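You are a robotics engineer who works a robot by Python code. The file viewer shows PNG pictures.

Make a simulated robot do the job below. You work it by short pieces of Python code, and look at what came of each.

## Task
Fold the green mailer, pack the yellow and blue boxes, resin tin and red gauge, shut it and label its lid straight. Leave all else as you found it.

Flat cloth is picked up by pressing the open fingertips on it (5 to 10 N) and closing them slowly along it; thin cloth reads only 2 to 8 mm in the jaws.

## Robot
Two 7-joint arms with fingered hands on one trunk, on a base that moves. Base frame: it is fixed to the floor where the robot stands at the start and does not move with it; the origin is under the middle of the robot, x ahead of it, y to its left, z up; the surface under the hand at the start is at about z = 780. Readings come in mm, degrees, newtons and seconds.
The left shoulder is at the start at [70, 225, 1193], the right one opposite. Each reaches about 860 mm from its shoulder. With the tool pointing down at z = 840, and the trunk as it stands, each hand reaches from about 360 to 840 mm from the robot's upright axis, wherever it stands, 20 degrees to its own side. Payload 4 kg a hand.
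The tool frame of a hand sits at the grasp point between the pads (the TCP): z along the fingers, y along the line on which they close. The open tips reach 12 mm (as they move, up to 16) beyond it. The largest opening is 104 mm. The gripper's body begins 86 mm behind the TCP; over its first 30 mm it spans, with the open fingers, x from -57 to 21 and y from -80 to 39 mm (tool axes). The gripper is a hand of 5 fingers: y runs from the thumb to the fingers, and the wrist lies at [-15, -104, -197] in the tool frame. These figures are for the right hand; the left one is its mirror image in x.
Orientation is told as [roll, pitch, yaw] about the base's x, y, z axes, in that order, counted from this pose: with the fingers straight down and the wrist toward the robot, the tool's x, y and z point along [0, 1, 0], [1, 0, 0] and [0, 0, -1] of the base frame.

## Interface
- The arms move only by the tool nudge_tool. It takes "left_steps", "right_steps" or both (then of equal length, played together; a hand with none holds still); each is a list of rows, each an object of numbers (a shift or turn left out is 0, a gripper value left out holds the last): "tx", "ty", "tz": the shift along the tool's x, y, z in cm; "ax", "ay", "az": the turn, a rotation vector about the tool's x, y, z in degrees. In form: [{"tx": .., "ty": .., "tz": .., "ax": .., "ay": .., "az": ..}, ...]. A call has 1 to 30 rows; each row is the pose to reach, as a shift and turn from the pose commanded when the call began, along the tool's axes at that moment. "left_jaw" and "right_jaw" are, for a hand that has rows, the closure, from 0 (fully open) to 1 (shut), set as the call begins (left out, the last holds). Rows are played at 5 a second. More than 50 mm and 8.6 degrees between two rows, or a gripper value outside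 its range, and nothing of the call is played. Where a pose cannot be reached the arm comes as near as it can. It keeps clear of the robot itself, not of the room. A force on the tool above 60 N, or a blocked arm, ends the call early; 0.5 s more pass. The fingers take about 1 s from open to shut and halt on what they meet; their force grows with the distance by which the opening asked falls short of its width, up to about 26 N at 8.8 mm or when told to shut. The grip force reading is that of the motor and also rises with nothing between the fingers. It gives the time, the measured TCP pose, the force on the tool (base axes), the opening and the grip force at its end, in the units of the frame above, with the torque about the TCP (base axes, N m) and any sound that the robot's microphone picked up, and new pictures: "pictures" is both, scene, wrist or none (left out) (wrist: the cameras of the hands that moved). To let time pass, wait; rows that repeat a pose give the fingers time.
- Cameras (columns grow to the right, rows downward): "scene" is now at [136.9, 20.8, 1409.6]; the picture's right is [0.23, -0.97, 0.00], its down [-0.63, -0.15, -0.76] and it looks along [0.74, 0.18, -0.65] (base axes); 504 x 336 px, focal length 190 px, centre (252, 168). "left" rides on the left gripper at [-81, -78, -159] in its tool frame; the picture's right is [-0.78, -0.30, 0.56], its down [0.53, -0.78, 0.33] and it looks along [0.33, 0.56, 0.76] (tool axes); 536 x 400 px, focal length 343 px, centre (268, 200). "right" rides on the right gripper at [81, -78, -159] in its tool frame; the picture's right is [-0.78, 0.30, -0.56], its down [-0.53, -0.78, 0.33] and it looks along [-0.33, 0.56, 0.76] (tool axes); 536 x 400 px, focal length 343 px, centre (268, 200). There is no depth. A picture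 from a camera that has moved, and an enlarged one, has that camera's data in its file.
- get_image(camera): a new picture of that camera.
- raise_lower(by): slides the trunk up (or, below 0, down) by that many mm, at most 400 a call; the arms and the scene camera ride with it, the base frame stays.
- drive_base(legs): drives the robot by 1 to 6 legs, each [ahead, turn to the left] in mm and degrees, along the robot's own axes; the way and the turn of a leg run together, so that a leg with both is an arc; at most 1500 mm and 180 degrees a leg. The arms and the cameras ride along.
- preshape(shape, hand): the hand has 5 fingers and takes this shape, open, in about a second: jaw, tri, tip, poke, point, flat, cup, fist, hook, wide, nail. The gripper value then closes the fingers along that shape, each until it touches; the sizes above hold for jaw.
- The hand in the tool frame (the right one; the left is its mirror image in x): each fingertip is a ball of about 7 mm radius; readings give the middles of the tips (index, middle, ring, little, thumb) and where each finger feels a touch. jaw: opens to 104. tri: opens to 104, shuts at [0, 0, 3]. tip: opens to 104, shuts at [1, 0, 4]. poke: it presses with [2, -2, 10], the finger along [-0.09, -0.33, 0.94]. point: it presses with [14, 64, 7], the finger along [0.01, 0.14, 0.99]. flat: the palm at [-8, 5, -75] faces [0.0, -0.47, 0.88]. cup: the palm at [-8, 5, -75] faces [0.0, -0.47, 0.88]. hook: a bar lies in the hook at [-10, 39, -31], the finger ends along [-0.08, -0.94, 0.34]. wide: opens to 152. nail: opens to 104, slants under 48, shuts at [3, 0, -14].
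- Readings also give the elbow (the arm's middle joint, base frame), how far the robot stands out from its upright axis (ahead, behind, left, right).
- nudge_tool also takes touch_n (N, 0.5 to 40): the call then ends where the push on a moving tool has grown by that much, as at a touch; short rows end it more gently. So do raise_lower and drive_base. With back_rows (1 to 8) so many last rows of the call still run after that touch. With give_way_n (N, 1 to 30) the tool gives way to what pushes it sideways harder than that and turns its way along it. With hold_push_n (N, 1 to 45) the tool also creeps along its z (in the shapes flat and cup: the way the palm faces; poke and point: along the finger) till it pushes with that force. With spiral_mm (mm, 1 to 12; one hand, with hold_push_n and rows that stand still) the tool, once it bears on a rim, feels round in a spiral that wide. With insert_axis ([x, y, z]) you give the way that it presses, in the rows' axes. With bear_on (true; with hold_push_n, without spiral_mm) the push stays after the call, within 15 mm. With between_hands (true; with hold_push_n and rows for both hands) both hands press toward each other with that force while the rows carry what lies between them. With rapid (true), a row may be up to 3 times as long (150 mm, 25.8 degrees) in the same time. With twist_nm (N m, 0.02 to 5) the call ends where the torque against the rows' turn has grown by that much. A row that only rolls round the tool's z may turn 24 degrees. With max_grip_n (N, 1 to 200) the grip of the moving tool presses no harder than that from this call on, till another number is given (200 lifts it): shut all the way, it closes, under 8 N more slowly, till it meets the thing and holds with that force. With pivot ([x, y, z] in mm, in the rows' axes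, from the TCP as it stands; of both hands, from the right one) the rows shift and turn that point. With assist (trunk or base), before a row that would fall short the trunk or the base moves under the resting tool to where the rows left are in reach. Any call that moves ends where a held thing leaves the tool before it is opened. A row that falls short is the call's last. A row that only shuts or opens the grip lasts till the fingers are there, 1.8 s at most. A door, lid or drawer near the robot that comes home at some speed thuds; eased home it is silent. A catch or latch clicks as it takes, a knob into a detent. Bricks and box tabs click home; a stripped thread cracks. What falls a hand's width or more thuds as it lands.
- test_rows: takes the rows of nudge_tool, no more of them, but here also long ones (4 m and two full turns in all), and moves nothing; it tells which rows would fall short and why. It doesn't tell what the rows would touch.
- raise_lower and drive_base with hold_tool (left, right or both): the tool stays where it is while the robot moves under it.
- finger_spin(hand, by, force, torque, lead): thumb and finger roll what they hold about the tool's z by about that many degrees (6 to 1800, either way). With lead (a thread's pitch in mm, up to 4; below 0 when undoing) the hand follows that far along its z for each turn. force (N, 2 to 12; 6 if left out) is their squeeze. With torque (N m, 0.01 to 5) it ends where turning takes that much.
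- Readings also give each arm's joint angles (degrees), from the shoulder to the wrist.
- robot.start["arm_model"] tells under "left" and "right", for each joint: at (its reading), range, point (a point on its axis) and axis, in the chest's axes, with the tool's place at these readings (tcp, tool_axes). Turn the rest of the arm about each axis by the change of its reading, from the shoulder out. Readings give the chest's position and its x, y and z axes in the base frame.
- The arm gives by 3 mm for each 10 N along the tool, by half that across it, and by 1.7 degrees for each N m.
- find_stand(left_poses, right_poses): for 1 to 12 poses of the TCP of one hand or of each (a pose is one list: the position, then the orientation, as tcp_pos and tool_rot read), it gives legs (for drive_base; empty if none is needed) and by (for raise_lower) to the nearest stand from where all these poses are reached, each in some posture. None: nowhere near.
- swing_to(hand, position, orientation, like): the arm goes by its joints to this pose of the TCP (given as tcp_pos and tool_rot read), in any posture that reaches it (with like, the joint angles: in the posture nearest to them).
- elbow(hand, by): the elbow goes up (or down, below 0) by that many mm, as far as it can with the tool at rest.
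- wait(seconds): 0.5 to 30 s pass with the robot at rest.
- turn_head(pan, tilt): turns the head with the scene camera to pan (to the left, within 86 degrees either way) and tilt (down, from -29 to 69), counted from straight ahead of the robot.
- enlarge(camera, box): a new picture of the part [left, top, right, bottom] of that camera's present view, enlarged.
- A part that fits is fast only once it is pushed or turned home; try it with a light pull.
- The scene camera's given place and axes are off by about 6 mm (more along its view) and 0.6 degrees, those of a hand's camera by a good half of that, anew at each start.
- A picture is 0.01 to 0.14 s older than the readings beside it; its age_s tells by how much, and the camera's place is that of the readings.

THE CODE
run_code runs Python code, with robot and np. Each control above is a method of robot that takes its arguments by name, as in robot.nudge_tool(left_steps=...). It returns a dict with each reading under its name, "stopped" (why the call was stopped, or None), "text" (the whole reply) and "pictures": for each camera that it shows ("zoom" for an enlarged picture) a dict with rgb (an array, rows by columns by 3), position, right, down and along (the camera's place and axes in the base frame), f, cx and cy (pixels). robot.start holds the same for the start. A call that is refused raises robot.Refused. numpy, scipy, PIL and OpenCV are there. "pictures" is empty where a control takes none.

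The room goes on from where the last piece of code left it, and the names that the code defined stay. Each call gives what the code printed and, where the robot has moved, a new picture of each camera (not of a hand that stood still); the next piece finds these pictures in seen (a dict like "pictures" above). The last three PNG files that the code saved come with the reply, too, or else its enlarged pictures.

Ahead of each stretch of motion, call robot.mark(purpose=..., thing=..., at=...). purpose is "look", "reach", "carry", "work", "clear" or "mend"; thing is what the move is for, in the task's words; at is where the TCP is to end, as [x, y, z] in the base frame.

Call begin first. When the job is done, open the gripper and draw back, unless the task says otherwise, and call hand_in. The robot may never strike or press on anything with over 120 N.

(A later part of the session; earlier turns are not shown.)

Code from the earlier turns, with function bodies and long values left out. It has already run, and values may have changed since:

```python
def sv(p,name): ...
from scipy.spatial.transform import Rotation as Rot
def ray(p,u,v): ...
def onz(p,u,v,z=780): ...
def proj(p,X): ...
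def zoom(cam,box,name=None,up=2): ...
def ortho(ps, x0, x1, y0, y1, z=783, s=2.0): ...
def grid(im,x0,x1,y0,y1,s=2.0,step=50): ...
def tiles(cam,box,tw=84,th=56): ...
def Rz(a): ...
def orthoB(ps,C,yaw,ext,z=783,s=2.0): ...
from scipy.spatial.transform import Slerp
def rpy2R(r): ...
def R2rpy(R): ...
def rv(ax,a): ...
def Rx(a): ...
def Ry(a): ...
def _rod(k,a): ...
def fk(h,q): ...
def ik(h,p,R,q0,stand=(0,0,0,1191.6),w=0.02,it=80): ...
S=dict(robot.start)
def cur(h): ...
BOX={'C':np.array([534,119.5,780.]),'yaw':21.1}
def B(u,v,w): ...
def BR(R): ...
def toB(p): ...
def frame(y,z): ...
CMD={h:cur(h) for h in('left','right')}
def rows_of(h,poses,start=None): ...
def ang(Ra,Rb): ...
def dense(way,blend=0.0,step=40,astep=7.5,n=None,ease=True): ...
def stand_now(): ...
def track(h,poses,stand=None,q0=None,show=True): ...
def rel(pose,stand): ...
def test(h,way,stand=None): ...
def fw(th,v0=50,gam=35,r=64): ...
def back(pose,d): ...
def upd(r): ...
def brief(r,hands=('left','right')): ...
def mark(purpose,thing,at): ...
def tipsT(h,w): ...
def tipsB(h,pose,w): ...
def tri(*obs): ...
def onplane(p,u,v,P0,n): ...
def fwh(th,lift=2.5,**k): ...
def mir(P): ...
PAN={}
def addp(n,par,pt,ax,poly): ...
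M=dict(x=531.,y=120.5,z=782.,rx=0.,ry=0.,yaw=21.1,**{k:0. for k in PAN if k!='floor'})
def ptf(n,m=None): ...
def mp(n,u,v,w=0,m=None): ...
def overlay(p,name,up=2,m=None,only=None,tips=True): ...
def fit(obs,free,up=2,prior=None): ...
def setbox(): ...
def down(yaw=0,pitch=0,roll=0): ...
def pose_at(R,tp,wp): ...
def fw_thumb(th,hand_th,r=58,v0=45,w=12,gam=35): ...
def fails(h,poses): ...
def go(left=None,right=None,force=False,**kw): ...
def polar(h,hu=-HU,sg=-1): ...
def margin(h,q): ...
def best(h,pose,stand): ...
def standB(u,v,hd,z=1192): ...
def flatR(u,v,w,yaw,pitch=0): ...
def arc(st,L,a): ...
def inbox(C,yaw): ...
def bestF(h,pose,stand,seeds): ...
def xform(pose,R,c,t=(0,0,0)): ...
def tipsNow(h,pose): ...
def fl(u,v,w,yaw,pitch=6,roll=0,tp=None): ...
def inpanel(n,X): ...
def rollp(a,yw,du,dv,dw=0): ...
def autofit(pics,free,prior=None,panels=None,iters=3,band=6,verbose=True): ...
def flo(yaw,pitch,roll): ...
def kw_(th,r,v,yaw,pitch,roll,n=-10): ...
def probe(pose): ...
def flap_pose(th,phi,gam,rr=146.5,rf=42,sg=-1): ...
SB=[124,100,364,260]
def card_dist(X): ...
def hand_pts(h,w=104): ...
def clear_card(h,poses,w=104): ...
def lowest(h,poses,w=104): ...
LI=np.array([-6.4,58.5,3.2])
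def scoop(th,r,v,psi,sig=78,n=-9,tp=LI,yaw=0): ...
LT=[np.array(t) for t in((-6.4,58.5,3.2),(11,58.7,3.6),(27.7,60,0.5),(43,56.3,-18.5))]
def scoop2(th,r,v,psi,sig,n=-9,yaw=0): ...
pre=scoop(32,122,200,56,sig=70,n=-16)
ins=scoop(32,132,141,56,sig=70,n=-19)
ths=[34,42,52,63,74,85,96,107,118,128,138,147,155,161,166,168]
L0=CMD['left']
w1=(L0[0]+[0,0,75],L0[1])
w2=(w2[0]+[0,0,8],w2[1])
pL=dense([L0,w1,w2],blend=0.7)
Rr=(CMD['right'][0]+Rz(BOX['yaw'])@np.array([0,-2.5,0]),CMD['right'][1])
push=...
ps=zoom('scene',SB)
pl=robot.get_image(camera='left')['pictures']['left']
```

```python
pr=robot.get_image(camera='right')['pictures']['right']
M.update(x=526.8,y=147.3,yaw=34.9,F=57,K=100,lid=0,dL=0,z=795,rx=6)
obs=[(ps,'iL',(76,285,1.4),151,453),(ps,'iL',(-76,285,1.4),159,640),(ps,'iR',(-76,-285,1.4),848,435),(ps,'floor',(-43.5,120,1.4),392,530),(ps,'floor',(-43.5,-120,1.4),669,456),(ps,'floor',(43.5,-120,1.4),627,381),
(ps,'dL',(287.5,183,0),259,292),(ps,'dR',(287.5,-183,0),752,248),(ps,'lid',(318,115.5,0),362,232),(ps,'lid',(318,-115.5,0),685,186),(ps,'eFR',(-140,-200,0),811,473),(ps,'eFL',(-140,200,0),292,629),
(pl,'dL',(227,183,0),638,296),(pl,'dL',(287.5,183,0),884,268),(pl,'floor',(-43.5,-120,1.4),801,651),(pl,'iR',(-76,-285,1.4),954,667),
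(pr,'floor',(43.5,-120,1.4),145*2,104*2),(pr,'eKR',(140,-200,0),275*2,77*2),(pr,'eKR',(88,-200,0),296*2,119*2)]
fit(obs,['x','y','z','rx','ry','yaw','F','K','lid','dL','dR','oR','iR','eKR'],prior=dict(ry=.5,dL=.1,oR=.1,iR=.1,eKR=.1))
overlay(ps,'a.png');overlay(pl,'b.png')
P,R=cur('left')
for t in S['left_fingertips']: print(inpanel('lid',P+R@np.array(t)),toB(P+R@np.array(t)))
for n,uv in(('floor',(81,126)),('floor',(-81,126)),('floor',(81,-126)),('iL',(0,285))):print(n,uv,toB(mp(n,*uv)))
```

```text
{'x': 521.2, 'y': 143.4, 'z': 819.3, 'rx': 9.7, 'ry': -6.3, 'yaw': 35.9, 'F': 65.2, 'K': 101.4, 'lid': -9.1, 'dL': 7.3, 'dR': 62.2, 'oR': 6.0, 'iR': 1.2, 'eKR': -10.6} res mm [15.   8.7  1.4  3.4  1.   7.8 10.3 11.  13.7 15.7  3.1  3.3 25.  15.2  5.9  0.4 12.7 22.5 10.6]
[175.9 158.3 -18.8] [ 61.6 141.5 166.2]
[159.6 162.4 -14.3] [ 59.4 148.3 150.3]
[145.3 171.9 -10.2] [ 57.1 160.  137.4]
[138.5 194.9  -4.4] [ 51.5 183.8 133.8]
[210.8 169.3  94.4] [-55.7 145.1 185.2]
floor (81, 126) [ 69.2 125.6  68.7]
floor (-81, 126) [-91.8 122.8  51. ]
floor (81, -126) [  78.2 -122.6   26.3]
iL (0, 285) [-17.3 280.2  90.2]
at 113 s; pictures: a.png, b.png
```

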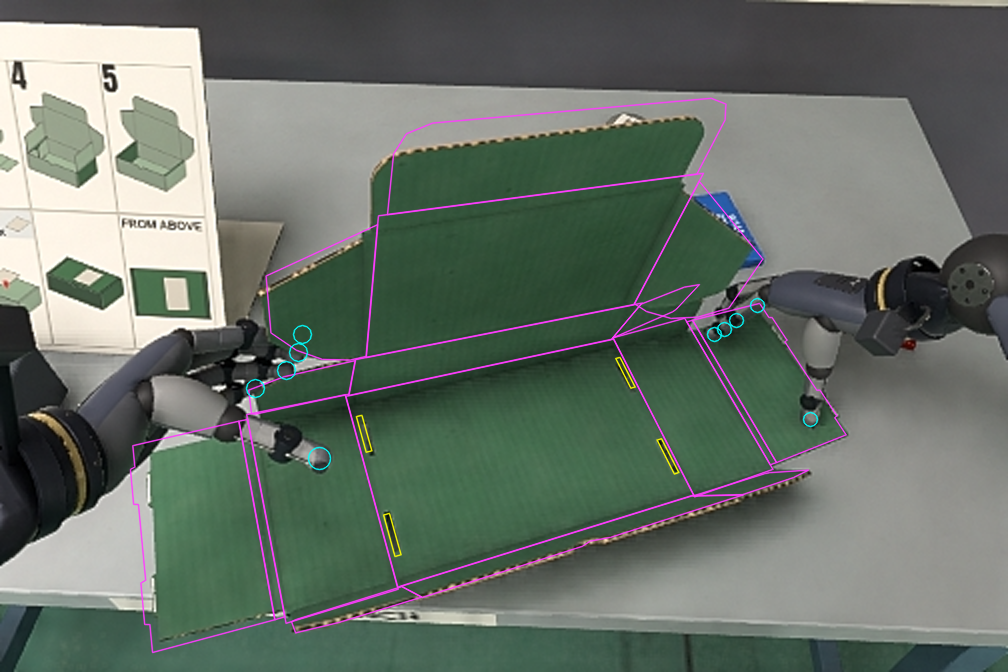

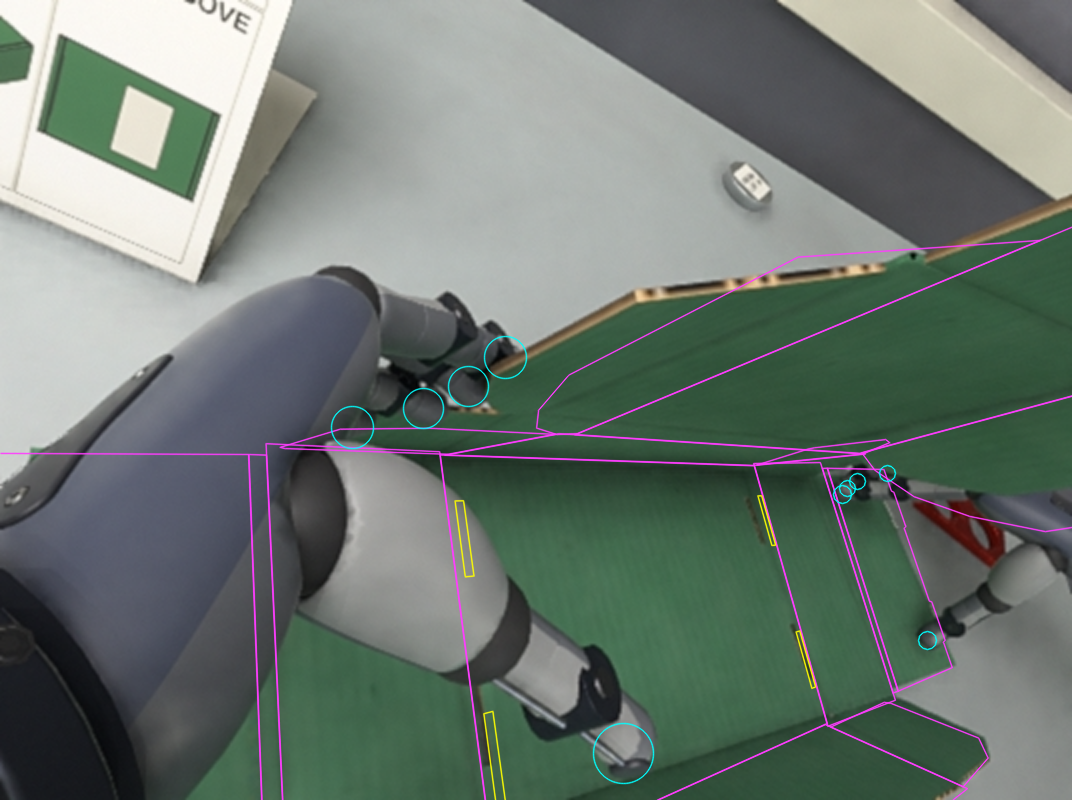

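```python
M.update(x=526.8,y=147.3,z=782,rx=0,ry=0,yaw=34.9,F=57,lid=0,dL=0,dR=42,oR=0,iR=0,eKR=3,K=100)
print(M)
import inspect
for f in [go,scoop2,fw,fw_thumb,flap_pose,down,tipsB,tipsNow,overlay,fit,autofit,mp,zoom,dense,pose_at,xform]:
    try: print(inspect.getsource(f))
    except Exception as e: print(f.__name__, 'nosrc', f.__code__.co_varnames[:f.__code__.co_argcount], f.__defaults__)
print(PAN)
```

```text
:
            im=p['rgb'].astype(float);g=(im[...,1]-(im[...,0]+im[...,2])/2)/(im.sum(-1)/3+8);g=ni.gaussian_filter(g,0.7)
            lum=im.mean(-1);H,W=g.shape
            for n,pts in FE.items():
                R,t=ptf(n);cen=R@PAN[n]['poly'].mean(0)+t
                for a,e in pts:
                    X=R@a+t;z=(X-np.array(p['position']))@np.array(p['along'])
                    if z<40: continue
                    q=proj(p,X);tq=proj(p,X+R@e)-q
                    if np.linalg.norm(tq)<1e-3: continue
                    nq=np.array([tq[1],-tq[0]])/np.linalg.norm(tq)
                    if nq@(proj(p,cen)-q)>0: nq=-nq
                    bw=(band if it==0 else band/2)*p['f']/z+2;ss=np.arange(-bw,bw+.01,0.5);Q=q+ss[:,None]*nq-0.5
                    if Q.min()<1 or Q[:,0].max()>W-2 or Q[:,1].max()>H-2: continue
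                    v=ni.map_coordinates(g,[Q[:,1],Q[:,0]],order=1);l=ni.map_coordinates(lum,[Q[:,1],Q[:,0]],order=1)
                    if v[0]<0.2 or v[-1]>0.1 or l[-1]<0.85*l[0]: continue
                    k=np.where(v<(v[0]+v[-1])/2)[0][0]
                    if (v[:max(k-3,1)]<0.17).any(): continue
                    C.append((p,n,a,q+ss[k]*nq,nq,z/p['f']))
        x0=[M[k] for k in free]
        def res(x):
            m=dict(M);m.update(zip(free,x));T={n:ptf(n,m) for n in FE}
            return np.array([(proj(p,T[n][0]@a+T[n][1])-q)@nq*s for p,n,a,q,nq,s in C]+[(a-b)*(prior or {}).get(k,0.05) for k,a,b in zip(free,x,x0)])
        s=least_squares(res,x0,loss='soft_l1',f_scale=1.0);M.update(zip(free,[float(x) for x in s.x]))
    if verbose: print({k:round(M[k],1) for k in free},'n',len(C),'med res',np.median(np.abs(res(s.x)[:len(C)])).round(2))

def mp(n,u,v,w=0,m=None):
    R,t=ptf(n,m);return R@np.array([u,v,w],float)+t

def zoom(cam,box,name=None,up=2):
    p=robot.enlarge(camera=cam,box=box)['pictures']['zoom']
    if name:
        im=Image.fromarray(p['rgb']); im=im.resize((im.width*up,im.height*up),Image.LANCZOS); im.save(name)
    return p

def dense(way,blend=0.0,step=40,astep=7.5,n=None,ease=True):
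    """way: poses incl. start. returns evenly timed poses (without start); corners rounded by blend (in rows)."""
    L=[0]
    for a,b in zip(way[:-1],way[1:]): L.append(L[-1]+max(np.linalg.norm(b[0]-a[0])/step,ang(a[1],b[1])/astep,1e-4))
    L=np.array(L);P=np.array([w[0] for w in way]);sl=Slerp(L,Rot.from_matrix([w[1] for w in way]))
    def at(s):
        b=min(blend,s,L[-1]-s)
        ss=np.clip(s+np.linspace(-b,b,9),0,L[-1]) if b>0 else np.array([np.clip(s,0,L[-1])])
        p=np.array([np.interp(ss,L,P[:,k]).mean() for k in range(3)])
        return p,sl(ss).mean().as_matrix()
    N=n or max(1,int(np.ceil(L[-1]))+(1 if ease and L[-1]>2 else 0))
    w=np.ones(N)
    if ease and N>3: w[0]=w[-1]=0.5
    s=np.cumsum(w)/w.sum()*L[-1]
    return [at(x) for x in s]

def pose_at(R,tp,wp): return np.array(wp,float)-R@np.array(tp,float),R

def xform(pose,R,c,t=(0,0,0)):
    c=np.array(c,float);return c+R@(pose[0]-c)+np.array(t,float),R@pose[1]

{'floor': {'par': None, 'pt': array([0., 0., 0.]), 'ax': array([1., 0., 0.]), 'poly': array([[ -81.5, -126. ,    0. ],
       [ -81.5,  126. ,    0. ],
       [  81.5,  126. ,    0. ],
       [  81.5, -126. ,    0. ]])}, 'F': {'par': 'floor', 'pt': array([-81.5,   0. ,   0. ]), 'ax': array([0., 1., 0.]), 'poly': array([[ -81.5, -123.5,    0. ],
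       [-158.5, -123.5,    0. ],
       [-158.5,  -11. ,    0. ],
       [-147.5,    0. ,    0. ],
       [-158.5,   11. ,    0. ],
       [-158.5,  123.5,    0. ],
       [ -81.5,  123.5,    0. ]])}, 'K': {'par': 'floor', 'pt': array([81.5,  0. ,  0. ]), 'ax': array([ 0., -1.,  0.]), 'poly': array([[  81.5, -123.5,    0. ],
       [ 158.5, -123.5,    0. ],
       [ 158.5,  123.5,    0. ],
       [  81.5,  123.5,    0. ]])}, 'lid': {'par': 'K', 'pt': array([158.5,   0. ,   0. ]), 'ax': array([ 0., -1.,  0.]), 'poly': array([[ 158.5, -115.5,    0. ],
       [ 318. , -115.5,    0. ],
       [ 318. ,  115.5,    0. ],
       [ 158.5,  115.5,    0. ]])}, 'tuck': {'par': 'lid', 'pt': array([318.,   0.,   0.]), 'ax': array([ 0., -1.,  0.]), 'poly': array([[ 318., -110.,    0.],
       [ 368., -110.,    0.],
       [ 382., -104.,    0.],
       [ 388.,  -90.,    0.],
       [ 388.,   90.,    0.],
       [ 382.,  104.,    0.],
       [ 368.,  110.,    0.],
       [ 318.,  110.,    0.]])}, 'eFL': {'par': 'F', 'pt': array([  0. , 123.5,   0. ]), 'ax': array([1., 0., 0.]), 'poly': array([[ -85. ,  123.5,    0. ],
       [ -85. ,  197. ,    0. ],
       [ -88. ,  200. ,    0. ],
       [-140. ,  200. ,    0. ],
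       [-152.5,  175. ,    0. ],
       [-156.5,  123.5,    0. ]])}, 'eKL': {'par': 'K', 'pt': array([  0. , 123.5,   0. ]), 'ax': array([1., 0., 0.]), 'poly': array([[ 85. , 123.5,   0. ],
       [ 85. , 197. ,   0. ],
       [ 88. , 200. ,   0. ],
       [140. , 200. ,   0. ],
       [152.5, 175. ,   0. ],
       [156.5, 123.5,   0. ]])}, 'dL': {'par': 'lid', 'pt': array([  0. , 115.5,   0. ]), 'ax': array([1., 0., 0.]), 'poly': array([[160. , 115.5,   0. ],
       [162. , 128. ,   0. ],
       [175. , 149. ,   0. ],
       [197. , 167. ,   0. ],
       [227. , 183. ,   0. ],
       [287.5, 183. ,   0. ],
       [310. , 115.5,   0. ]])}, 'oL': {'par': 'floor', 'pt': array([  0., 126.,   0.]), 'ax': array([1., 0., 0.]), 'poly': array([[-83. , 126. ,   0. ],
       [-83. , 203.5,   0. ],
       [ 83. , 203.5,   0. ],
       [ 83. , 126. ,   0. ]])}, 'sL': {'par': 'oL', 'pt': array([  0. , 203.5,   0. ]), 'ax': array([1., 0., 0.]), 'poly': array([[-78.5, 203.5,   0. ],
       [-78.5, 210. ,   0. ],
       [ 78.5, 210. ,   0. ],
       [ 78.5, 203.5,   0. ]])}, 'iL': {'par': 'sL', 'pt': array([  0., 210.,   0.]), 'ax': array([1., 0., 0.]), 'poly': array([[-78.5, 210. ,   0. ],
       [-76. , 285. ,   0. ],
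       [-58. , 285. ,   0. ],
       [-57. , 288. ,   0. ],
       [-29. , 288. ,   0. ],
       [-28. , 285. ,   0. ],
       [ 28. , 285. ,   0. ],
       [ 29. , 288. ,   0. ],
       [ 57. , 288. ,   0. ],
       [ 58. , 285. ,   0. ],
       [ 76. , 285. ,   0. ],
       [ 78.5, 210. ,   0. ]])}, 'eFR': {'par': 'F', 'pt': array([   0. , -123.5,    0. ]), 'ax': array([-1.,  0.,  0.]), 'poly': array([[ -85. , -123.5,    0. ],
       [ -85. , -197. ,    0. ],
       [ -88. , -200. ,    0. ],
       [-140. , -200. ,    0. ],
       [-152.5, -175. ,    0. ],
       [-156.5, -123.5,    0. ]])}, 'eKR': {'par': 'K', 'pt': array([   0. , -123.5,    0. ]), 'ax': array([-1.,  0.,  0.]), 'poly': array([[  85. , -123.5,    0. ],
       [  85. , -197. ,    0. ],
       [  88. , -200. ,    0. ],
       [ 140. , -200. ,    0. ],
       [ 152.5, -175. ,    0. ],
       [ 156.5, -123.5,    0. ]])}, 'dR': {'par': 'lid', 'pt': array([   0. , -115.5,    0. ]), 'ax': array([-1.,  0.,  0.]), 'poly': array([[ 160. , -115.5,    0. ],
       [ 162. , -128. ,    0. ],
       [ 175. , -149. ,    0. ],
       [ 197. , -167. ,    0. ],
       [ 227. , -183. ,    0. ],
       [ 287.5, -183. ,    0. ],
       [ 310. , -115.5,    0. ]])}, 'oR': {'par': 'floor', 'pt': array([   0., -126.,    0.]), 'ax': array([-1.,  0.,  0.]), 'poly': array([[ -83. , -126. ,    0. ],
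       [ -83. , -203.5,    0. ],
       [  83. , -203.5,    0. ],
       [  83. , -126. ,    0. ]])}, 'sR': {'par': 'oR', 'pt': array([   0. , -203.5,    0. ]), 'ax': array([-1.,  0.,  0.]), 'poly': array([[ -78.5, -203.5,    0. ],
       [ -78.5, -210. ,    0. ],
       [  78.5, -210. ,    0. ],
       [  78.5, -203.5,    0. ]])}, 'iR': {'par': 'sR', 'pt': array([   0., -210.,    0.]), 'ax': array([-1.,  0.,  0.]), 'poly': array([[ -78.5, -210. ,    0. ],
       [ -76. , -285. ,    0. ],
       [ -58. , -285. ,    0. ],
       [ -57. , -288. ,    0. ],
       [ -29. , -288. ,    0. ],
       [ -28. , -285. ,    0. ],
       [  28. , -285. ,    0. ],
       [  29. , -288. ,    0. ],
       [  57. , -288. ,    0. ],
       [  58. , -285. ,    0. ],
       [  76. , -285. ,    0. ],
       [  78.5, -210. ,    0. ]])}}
at 113 s; pictures: none, as the robot has not moved
```

```python
pz=zoom('scene',SB,'a.png')
pl=zoom('left',[0,0,536,400],'b.png')
pr=zoom('right',[0,0,536,400],'c.png')
print(pz['rgb'].shape,pl['rgb'].shape)
print(S['text'])
```

```text
(336, 504, 3) (400, 536, 3)
t: 110.0
left_tcp_pos: [445.0, 269.1, 954.1]
left_tool_rot: [-61.1, 11.4, 35.0]
left_force: [1.1, 3.4, -1.2]
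left_wrist_torque: [0.0, 0.02, 0.11]
left_grip_width: 97.4
left_grasp_force: 0.1
left_shape: jaw
left_fingertips: [[-6.6, 59.4, 2.5], [10.7, 60.4, 4.3], [27.9, 60.7, 0.4], [43.4, 56.0, -18.2], [-0.7, -59.4, 1.3]]
left_touch: [[-5.7, 53.5, 4.9], [8.1, 58.6, 7.5], -, -, -]
left_joint angles: [33.7, 62.1, -56.5, 130.7, 33.9, -35.2, 112.6]
left_elbow: [14.1, 535.3, 1057.5]
right_tcp_pos: [670.2, -50.1, 792.6]
right_tool_rot: [14.4, -3.5, 50.6]
right_force: [-4.0, -2.0, 27.3]
right_wrist_torque: [-0.1, -0.1, 0.15]
right_grip_width: 99.2
right_grasp_force: 0.1
right_shape: jaw
right_fingertips: [[6.1, 58.0, 3.3], [-10.8, 59.1, 3.8], [-28.2, 60.4, 0.3], [-43.3, 56.3, -19.0], [0.0, -59.6, 1.8]]
right_touch: [-, [-14.7, 62.7, 10.7], -, -, [-3.2, -62.8, 6.2]]
right_joint angles: [13.8, 46.3, -16.8, 91.6, 72.1, -56.6, -15.3]
right_elbow: [395.5, -357.1, 973.0]
left joints allow a turn about the tool's z of: [360.0, -110.0]
trunk travel left (down, up): [-688.0, 252.0]
robot x, y, heading: [75.9, -1.8, 24.5]
stands out: [603.0, 270.0, 584.0, 533.0]
chest position: [66.6, 0.9, 1191.6]
chest axes: [[0.9083, 0.4183, 0.0031], [-0.4183, 0.9083, -0.0021], [-0.0037, 0.0006, 1.0]]
head pan, tilt: [-10.0, 48.1]
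at 116 s; pictures: a.png, b.png, c.png
```

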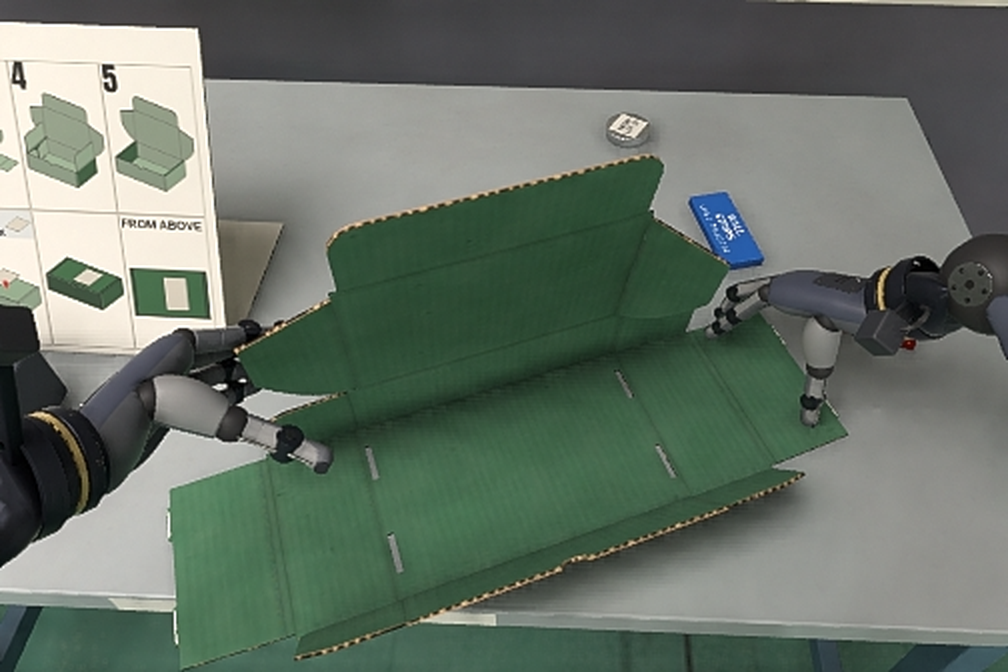

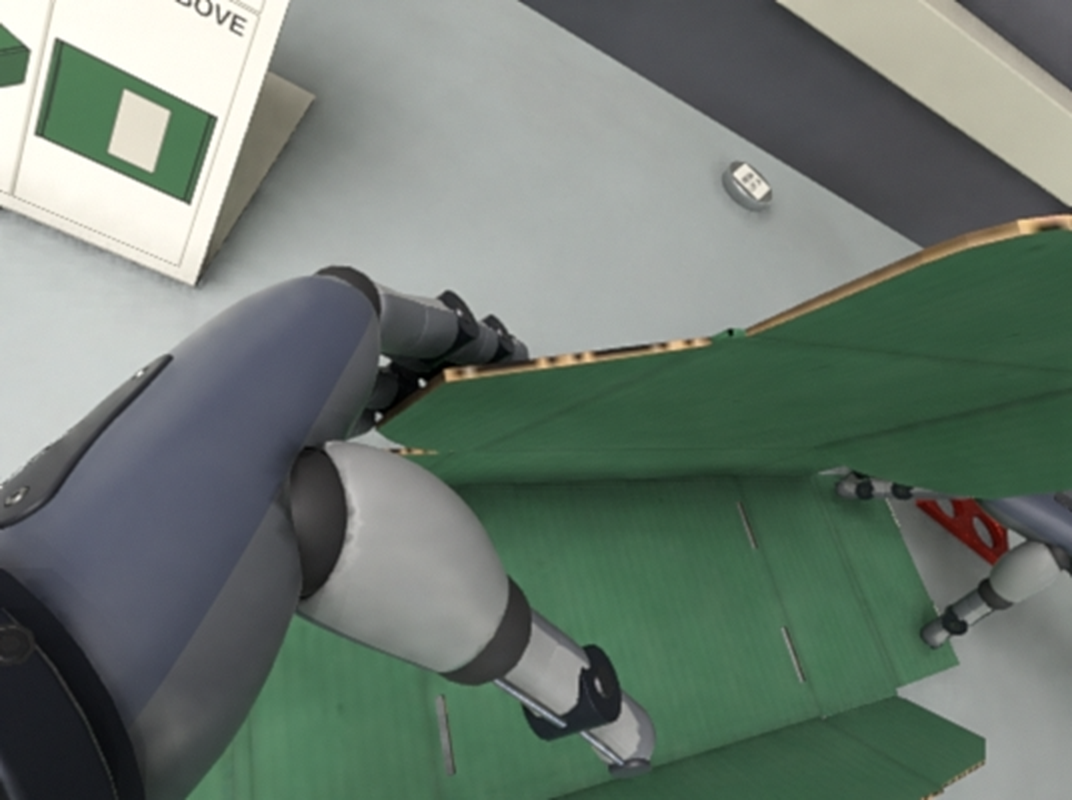

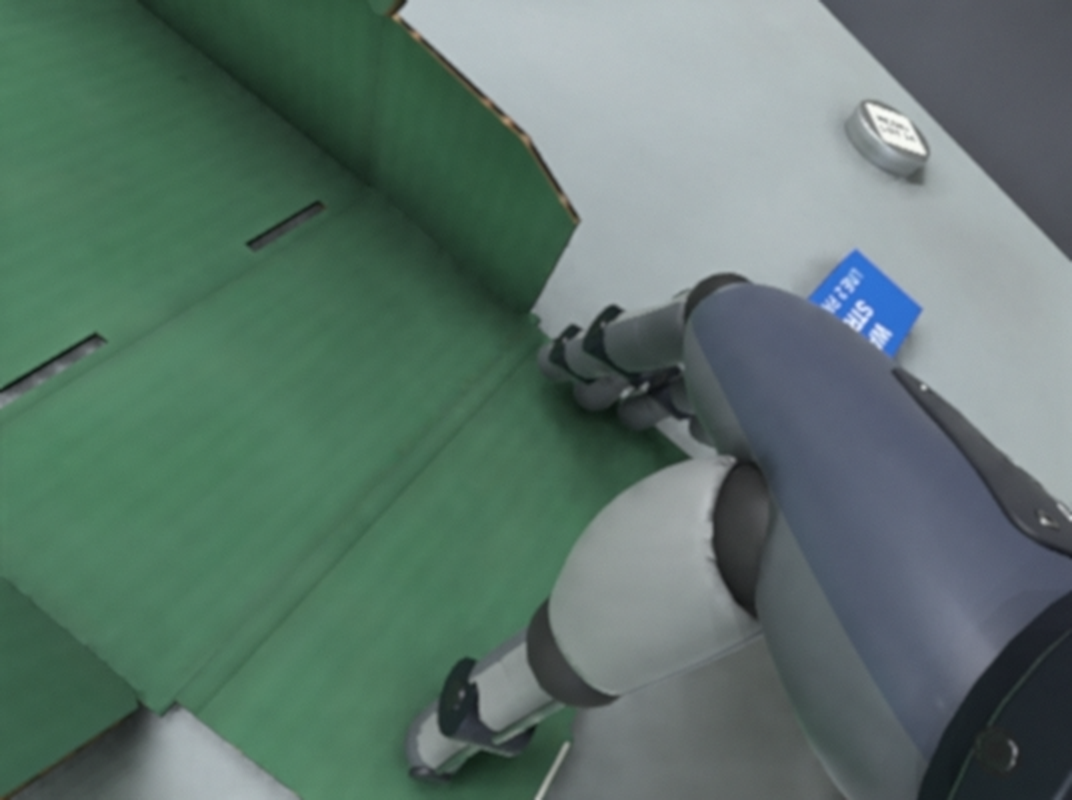

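```python
obs=[(pz,'iL',(76,285,0),171,490),(pz,'floor',(60,120,1.4),367,447),(pz,'floor',(27,120,1.4),375,478),(pz,'floor',(-27,120,1.4),391,534),(pz,'floor',(-60,120,1.4),400,572),
(pz,'floor',(60,-120,1.4),617,371),(pz,'floor',(27,-120,1.4),632,398),(pz,'floor',(-27,-120,1.4),658,445),(pz,'floor',(-60,-120,1.4),675,477),
(pz,'iR',(-76,-285,0),847,435),(pz,'eFL',(-140,200,0),297,657),(pz,'eFR',(-140,-200,0),804,474),(pz,'lid',(318,115.5,0),331,297),(pz,'lid',(318,-115.5,0),652,212),(pz,'dL',(287.5,183,0),236,352),(pz,'dR',(287.5,-183,0),728,265),
(pl,'floor',(60,-120,1.4),741,503),(pl,'floor',(27,-120,1.4),756,548),(pl,'floor',(-27,-120,1.4),785,628),(pl,'floor',(-60,-120,1.4),803,683),(pl,'iR',(-76,-285,0),958,662),(pl,'floor',(-27,120,1.4),442,696),(pl,'floor',(-60,120,1.4),450,774),
(pl,'dL',(287.5,183,0),445,374),(pl,'dL',(227,183,0),377,426),(pl,'dL',(310,115.5,0),710,340),
(pr,'floor',(60,-120,1.4),323,205),(pr,'floor',(27,-120,1.4),250,247),(pr,'floor',(-27,-120,1.4),103,338),(pr,'oR',(-83,-203.5,0),163,714),(pr,'eKR',(140,-200,0),578,220)]
fit(obs,['x','y','z','rx','ry','yaw','F','K','lid','dL','dR','oR','iR','oL','eKR'])
overlay(pz,'a.png');overlay(pl,'b.png');overlay(pr,'c.png')
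```

```text
{'x': 528.3, 'y': 146.6, 'z': 781.0, 'rx': 0.3, 'ry': 0.4, 'yaw': 35.1, 'F': 54.5, 'K': 95.5, 'lid': 10.5, 'dL': 6.2, 'dR': 40.4, 'oR': 5.6, 'iR': -11.5, 'oL': 0.1, 'eKR': 7.0} res mm [0.9 2.  1.7 0.9 1.7 1.5 1.5 1.  1.5 1.  0.4 0.4 2.  0.9 1.7 1.  2.4 1.2 1.3 0.4 2.8 4.3 3.6 1.5 3.  0.9 0.8 0.8 0.5 0.1 0.2]
at 116 s; pictures: a.png, b.png, c.png
```

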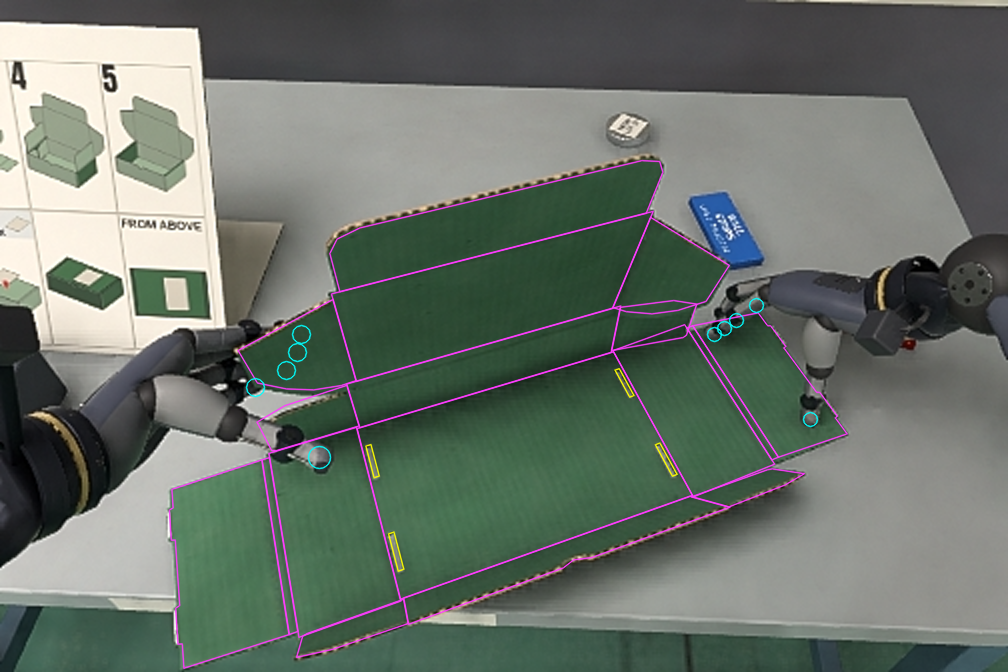

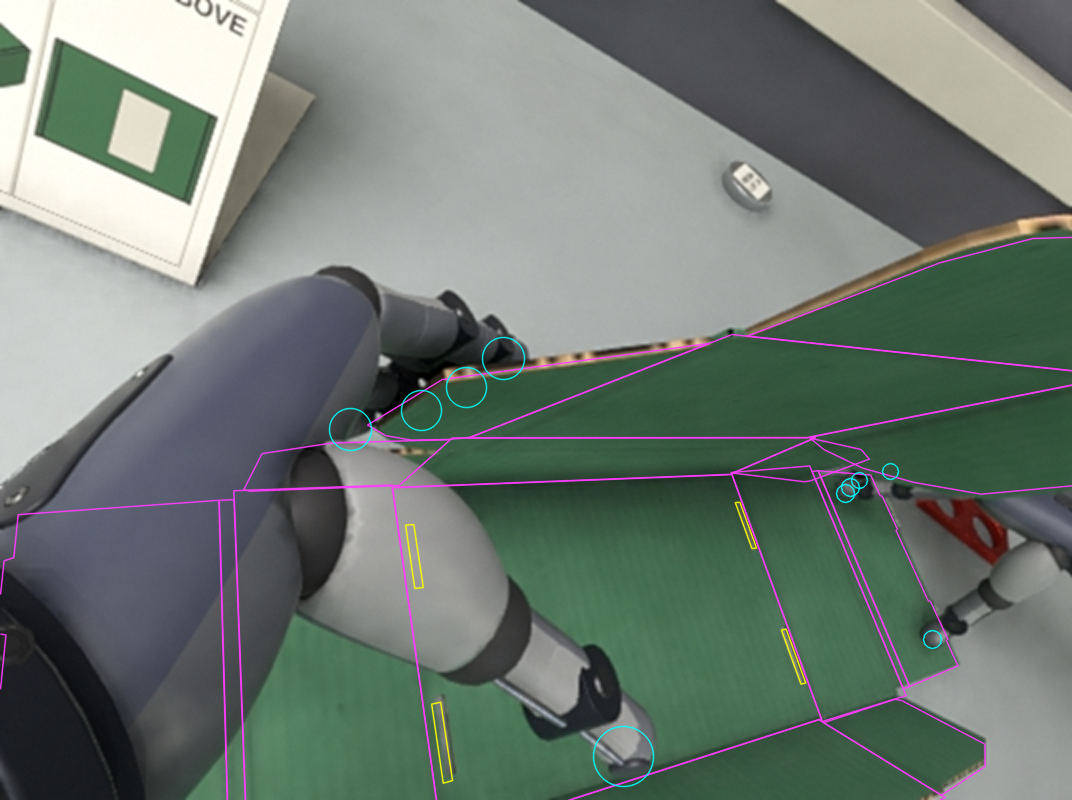

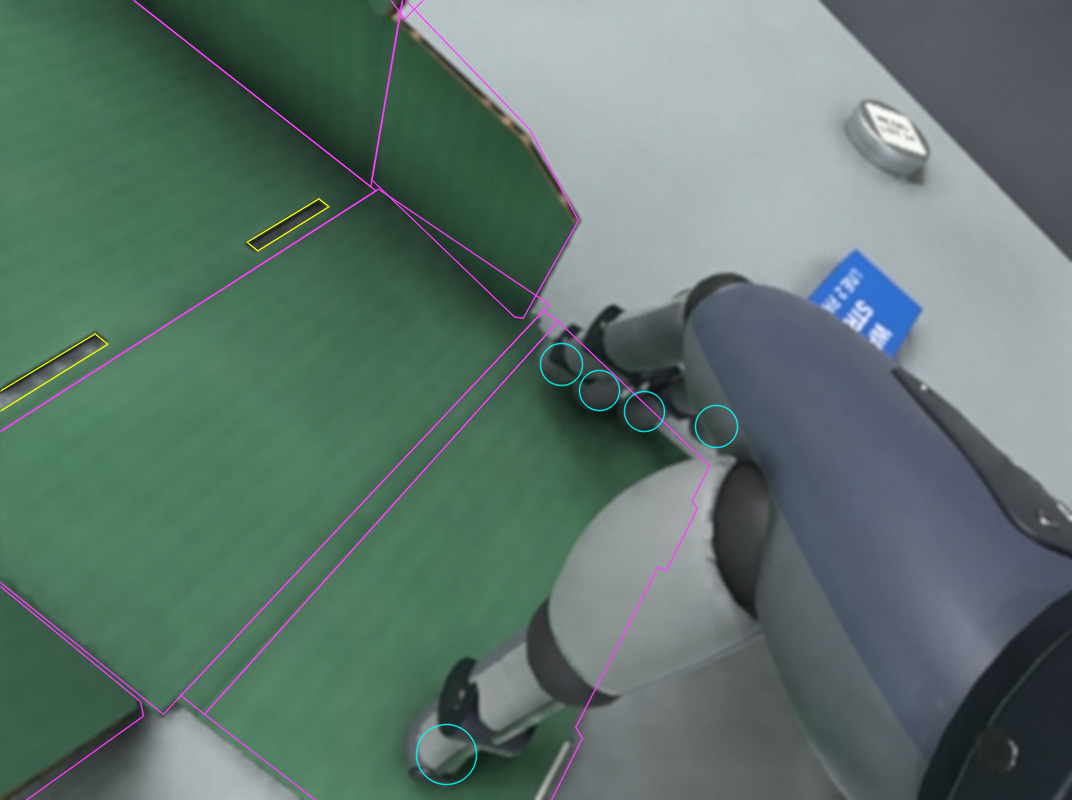

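```python
print(len(push),ths)
for th,p in zip(ths[7:],push[7:]):
    T=tipsB('left',p,104)
    print(th,toB(p[0]).round(0),[ (t.round(0).tolist(), round(np.hypot(t[0]-81.5,t[2]-1.4)), round(np.degrees(np.arctan2(t[2]-1.4,t[0]-81.5)))) for t in T[[0,1,2,4]]])
print(fails('left',push[8:]))
```

```text
16 [34, 42, 52, 63, 74, 85, 96, 107, 118, 128, 138, 147, 155, 161, 166, 168]
107 [  1. 145. 174.] [([60.0, 140.0, 166.0], 166, 98), ([57.0, 147.0, 151.0], 152, 99), ([54.0, 159.0, 138.0], 140, 101), ([-57.0, 143.0, 185.0], 230, 127)]
118 [-26. 142. 164.] [([33.0, 137.0, 158.0], 164, 107), ([30.0, 144.0, 143.0], 150, 110), ([28.0, 156.0, 130.0], 139, 112), ([-84.0, 141.0, 173.0], 239, 134)]
128 [-48. 140. 151.] [([11.0, 134.0, 146.0], 161, 116), ([9.0, 142.0, 131.0], 149, 119), ([7.0, 154.0, 119.0], 139, 122), ([-107.0, 138.0, 159.0], 245, 140)]
138 [-68. 138. 134.] [([-9.0, 132.0, 131.0], 158, 125), ([-11.0, 140.0, 116.0], 147, 129), ([-12.0, 152.0, 104.0], 139, 132), ([-127.0, 136.0, 140.0], 250, 146)]
147 [-83. 137. 117.] [([-24.0, 131.0, 115.0], 155, 133), ([-25.0, 139.0, 100.0], 145, 137), ([-27.0, 151.0, 87.0], 138, 142), ([-142.0, 135.0, 121.0], 254, 152)]
155 [-95. 137.  99.] [([-35.0, 131.0, 99.0], 152, 140), ([-36.0, 139.0, 84.0], 144, 145), ([-37.0, 152.0, 71.0], 138, 150), ([-153.0, 135.0, 102.0], 256, 157)]
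161 [-101.  137.   85.] [([-42.0, 131.0, 85.0], 150, 146), ([-43.0, 139.0, 70.0], 142, 151), ([-44.0, 152.0, 58.0], 138, 156), ([-160.0, 135.0, 87.0], 257, 161)]
166 [-106.  137.   73.] [([-47.0, 131.0, 74.0], 148, 151), ([-48.0, 140.0, 59.0], 141, 156), ([-48.0, 152.0, 47.0], 137, 161), ([-165.0, 135.0, 74.0], 257, 164)]
168 [-108.  137.   68.] [([-49.0, 131.0, 69.0], 147, 153), ([-49.0, 140.0, 54.0], 141, 158), ([-50.0, 152.0, 42.0], 137, 163), ([-167.0, 135.0, 69.0], 257, 165)]
None
at 119 s; pictures: scene
```

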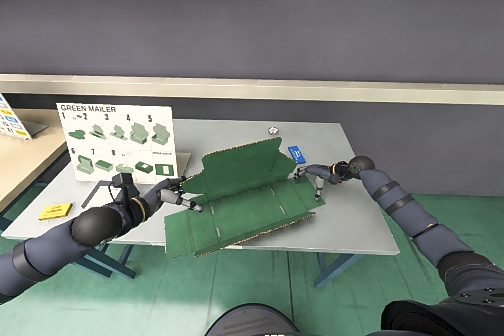

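```python
mark('work','green mailer rear wall',push[13][0])
r=go(left=push[8:14])
print(tipsNow('left',cur('left')).round(0))
pz=zoom('scene',SB,'a.png');pl=zoom('left',[0,0,536,400],'b.png');pr=zoom('right',[0,0,536,400],'c.png')
```

```text
t 120.9 stopped: None
   left_force: [2.2, 1.8, 2.6]
   left_wrist_torque: [0.18, -0.19, 0.08]
   left_grip_width: 97.3
   left_grasp_force: 0.0
   left_fingertips: [[-5.8, 59.3, 2.7], [9.4, 60.9, 4.2], [27.9, 58.9, 0.4], [43.1, 58.2, -19.0], [-0.7, -59.4, 1.3]]
   left_touch: [-, [13.8, 63.7, 10.7], [29.1, 58.5, 6.1], -, -]
   left_joint angles: [1.7, 55.9, -53.6, 135.2, -13.2, -34.0, 122.8]
   left joints allow a turn about the tool's z of: [320.0, -110.0]
   left tcpB [-99.9 136.9  83.6] cmd err [ 1.6 -0.2 -1.4] 0.7
[[ -41.  131.   85.]
 [ -39.  138.   71.]
 [ -42.  151.   57.]
 [ -43.  176.   55.]
 [-159.  135.   86.]]
at 123 s; pictures: scene, left, a.png, b.png, c.png
```

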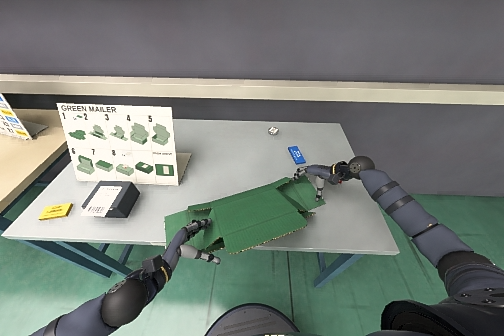

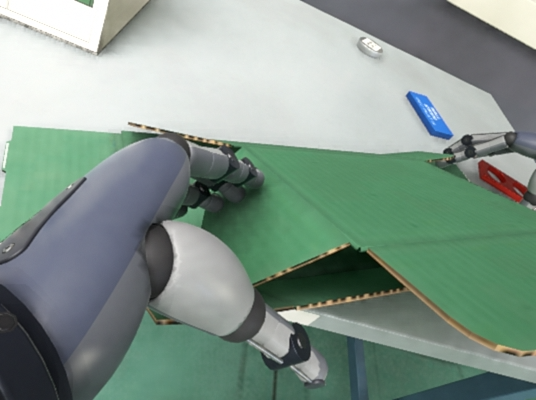

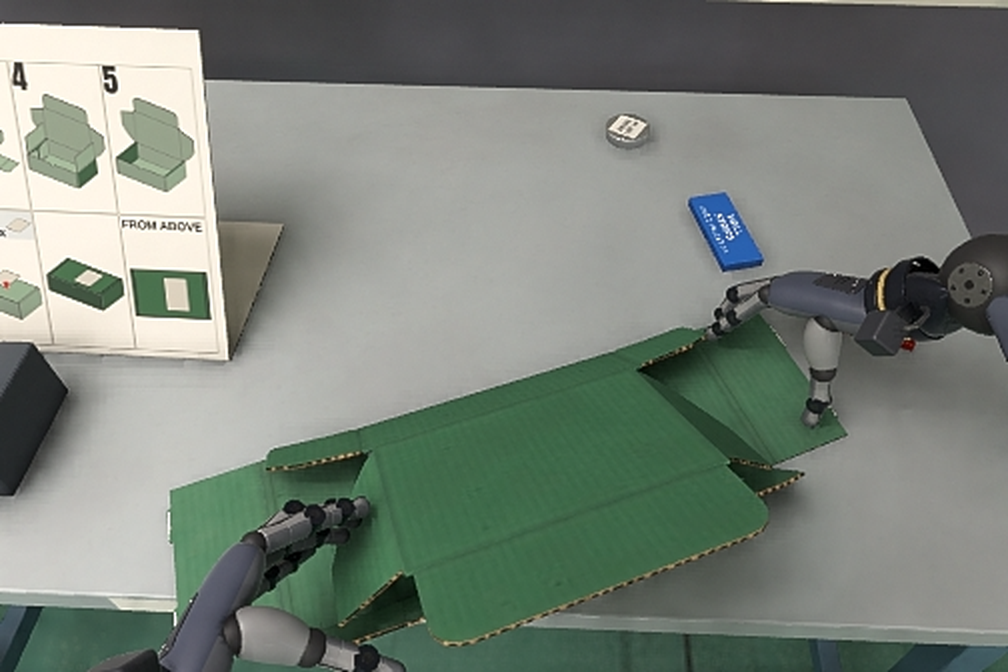

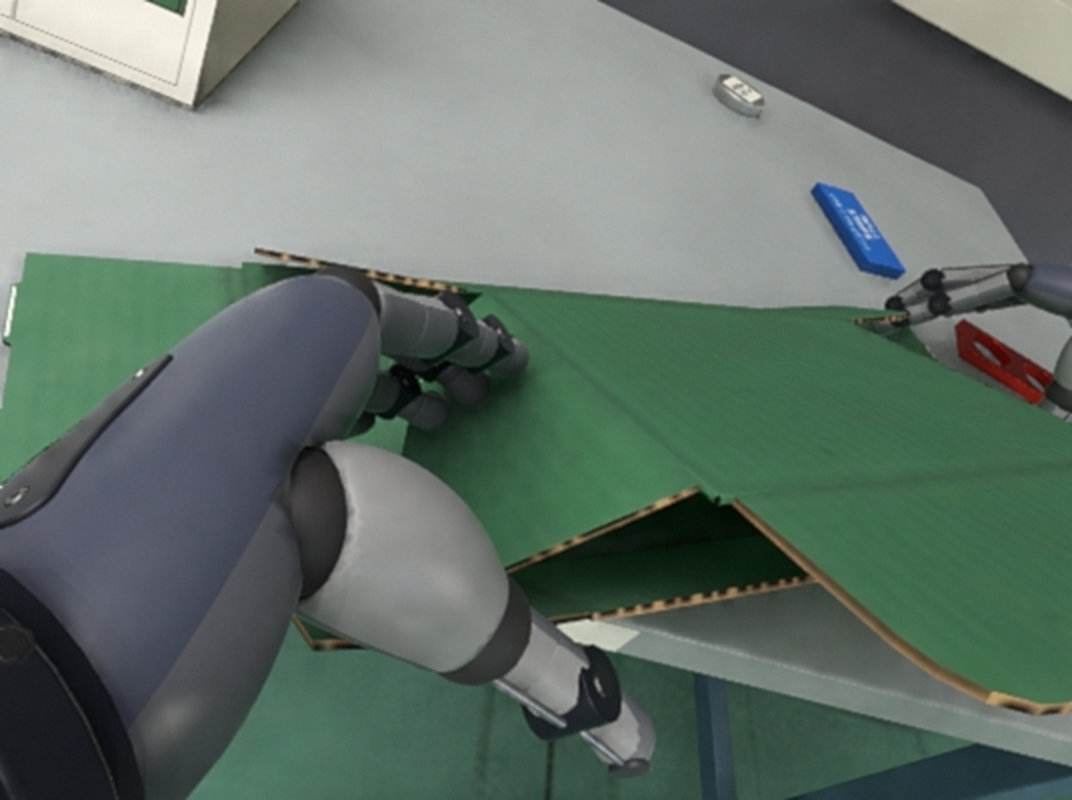

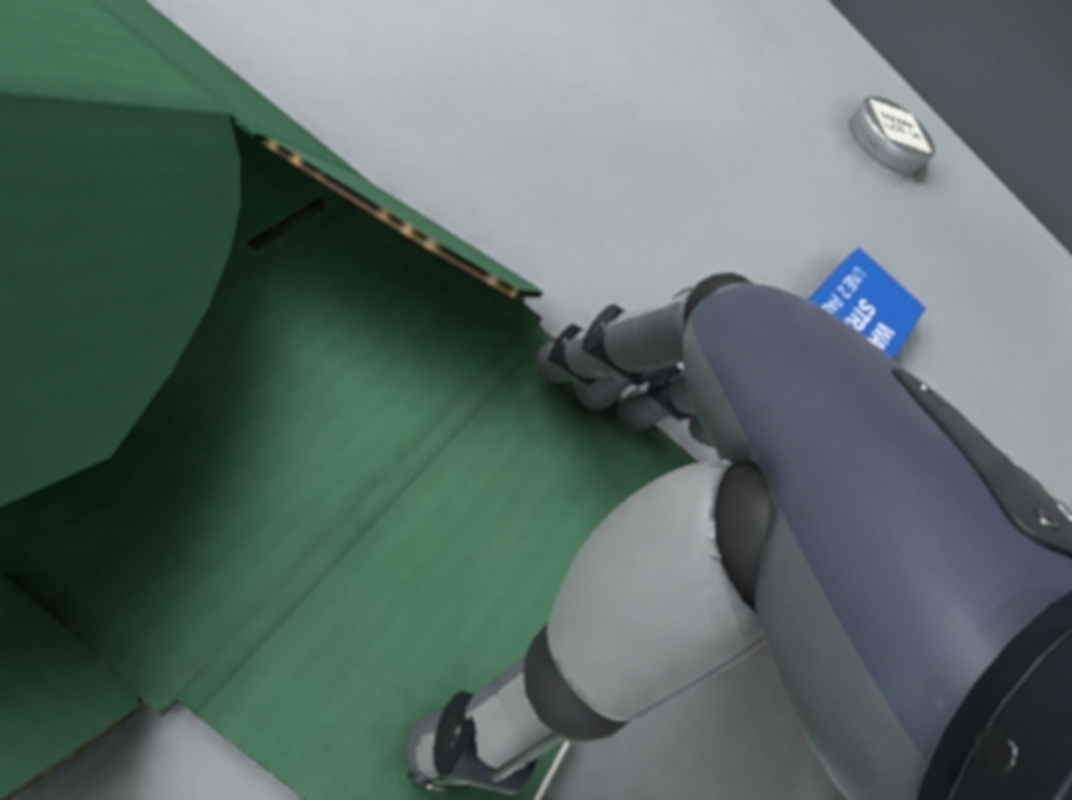

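```python
M.update(K=145,lid=5,dL=35,dR=40,oR=0,iR=0,eKR=3,rx=0,ry=0)
obs=[(pz,'iL',(76,285,0),171,490),(pz,'iR',(-76,-285,0),847,435),(pz,'eFR',(-140,-200,0),804,474),(pz,'lid',(318,115.5,0),407,575),(pz,'lid',(318,-115.5,0),728,463),(pz,'dL',(287.5,183,0),338,625),
(pz,'tuck',(382,104,0),438,641),(pz,'tuck',(382,-104,0),766,523),(pz,'K',(158.5,123.5,0),363,453),(pz,'K',(158.5,-123.5,0),643,368),(pz,'eKL',(140,200,0),268,468),(pz,'eKR',(140,-200,0),703,336),
(pl,'iL',(76,285,0),27,254),(pl,'eKL',(140,200,0),256,250),(pl,'dL',(310,115.5,0),698,489),(pl,'eFL',(-140,200,0),313,648),
(pr,'floor',(60,-120,1.4),323,205),(pr,'floor',(27,-120,1.4),250,247),(pr,'oR',(-83,-203.5,0),163,714),(pr,'eKR',(140,-200,0),522,295),(pr,'dR',(227,-183,0),112,457),(pr,'dR',(160,-115.5,0),232,117)]
fit(obs,['x','y','yaw','F','K','lid','dL','dR','eKL','eKR','tuck'])
overlay(pz,'a.png');overlay(pl,'b.png');overlay(pr,'c.png')
```

```text
{'x': 528.5, 'y': 146.9, 'yaw': 34.9, 'F': 55.9, 'K': 139.6, 'lid': 13.0, 'dL': 41.1, 'dR': 39.9, 'eKL': -5.8, 'eKR': -5.5, 'tuck': 0.5} res mm [1.8 0.7 1.2 1.  0.6 1.  3.1 1.  1.3 0.9 1.8 4.9 5.1 2.1 2.4 4.  1.  0.7 2.  1.7 0.5 0.9]
at 123 s; pictures: a.png, b.png, c.png
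```

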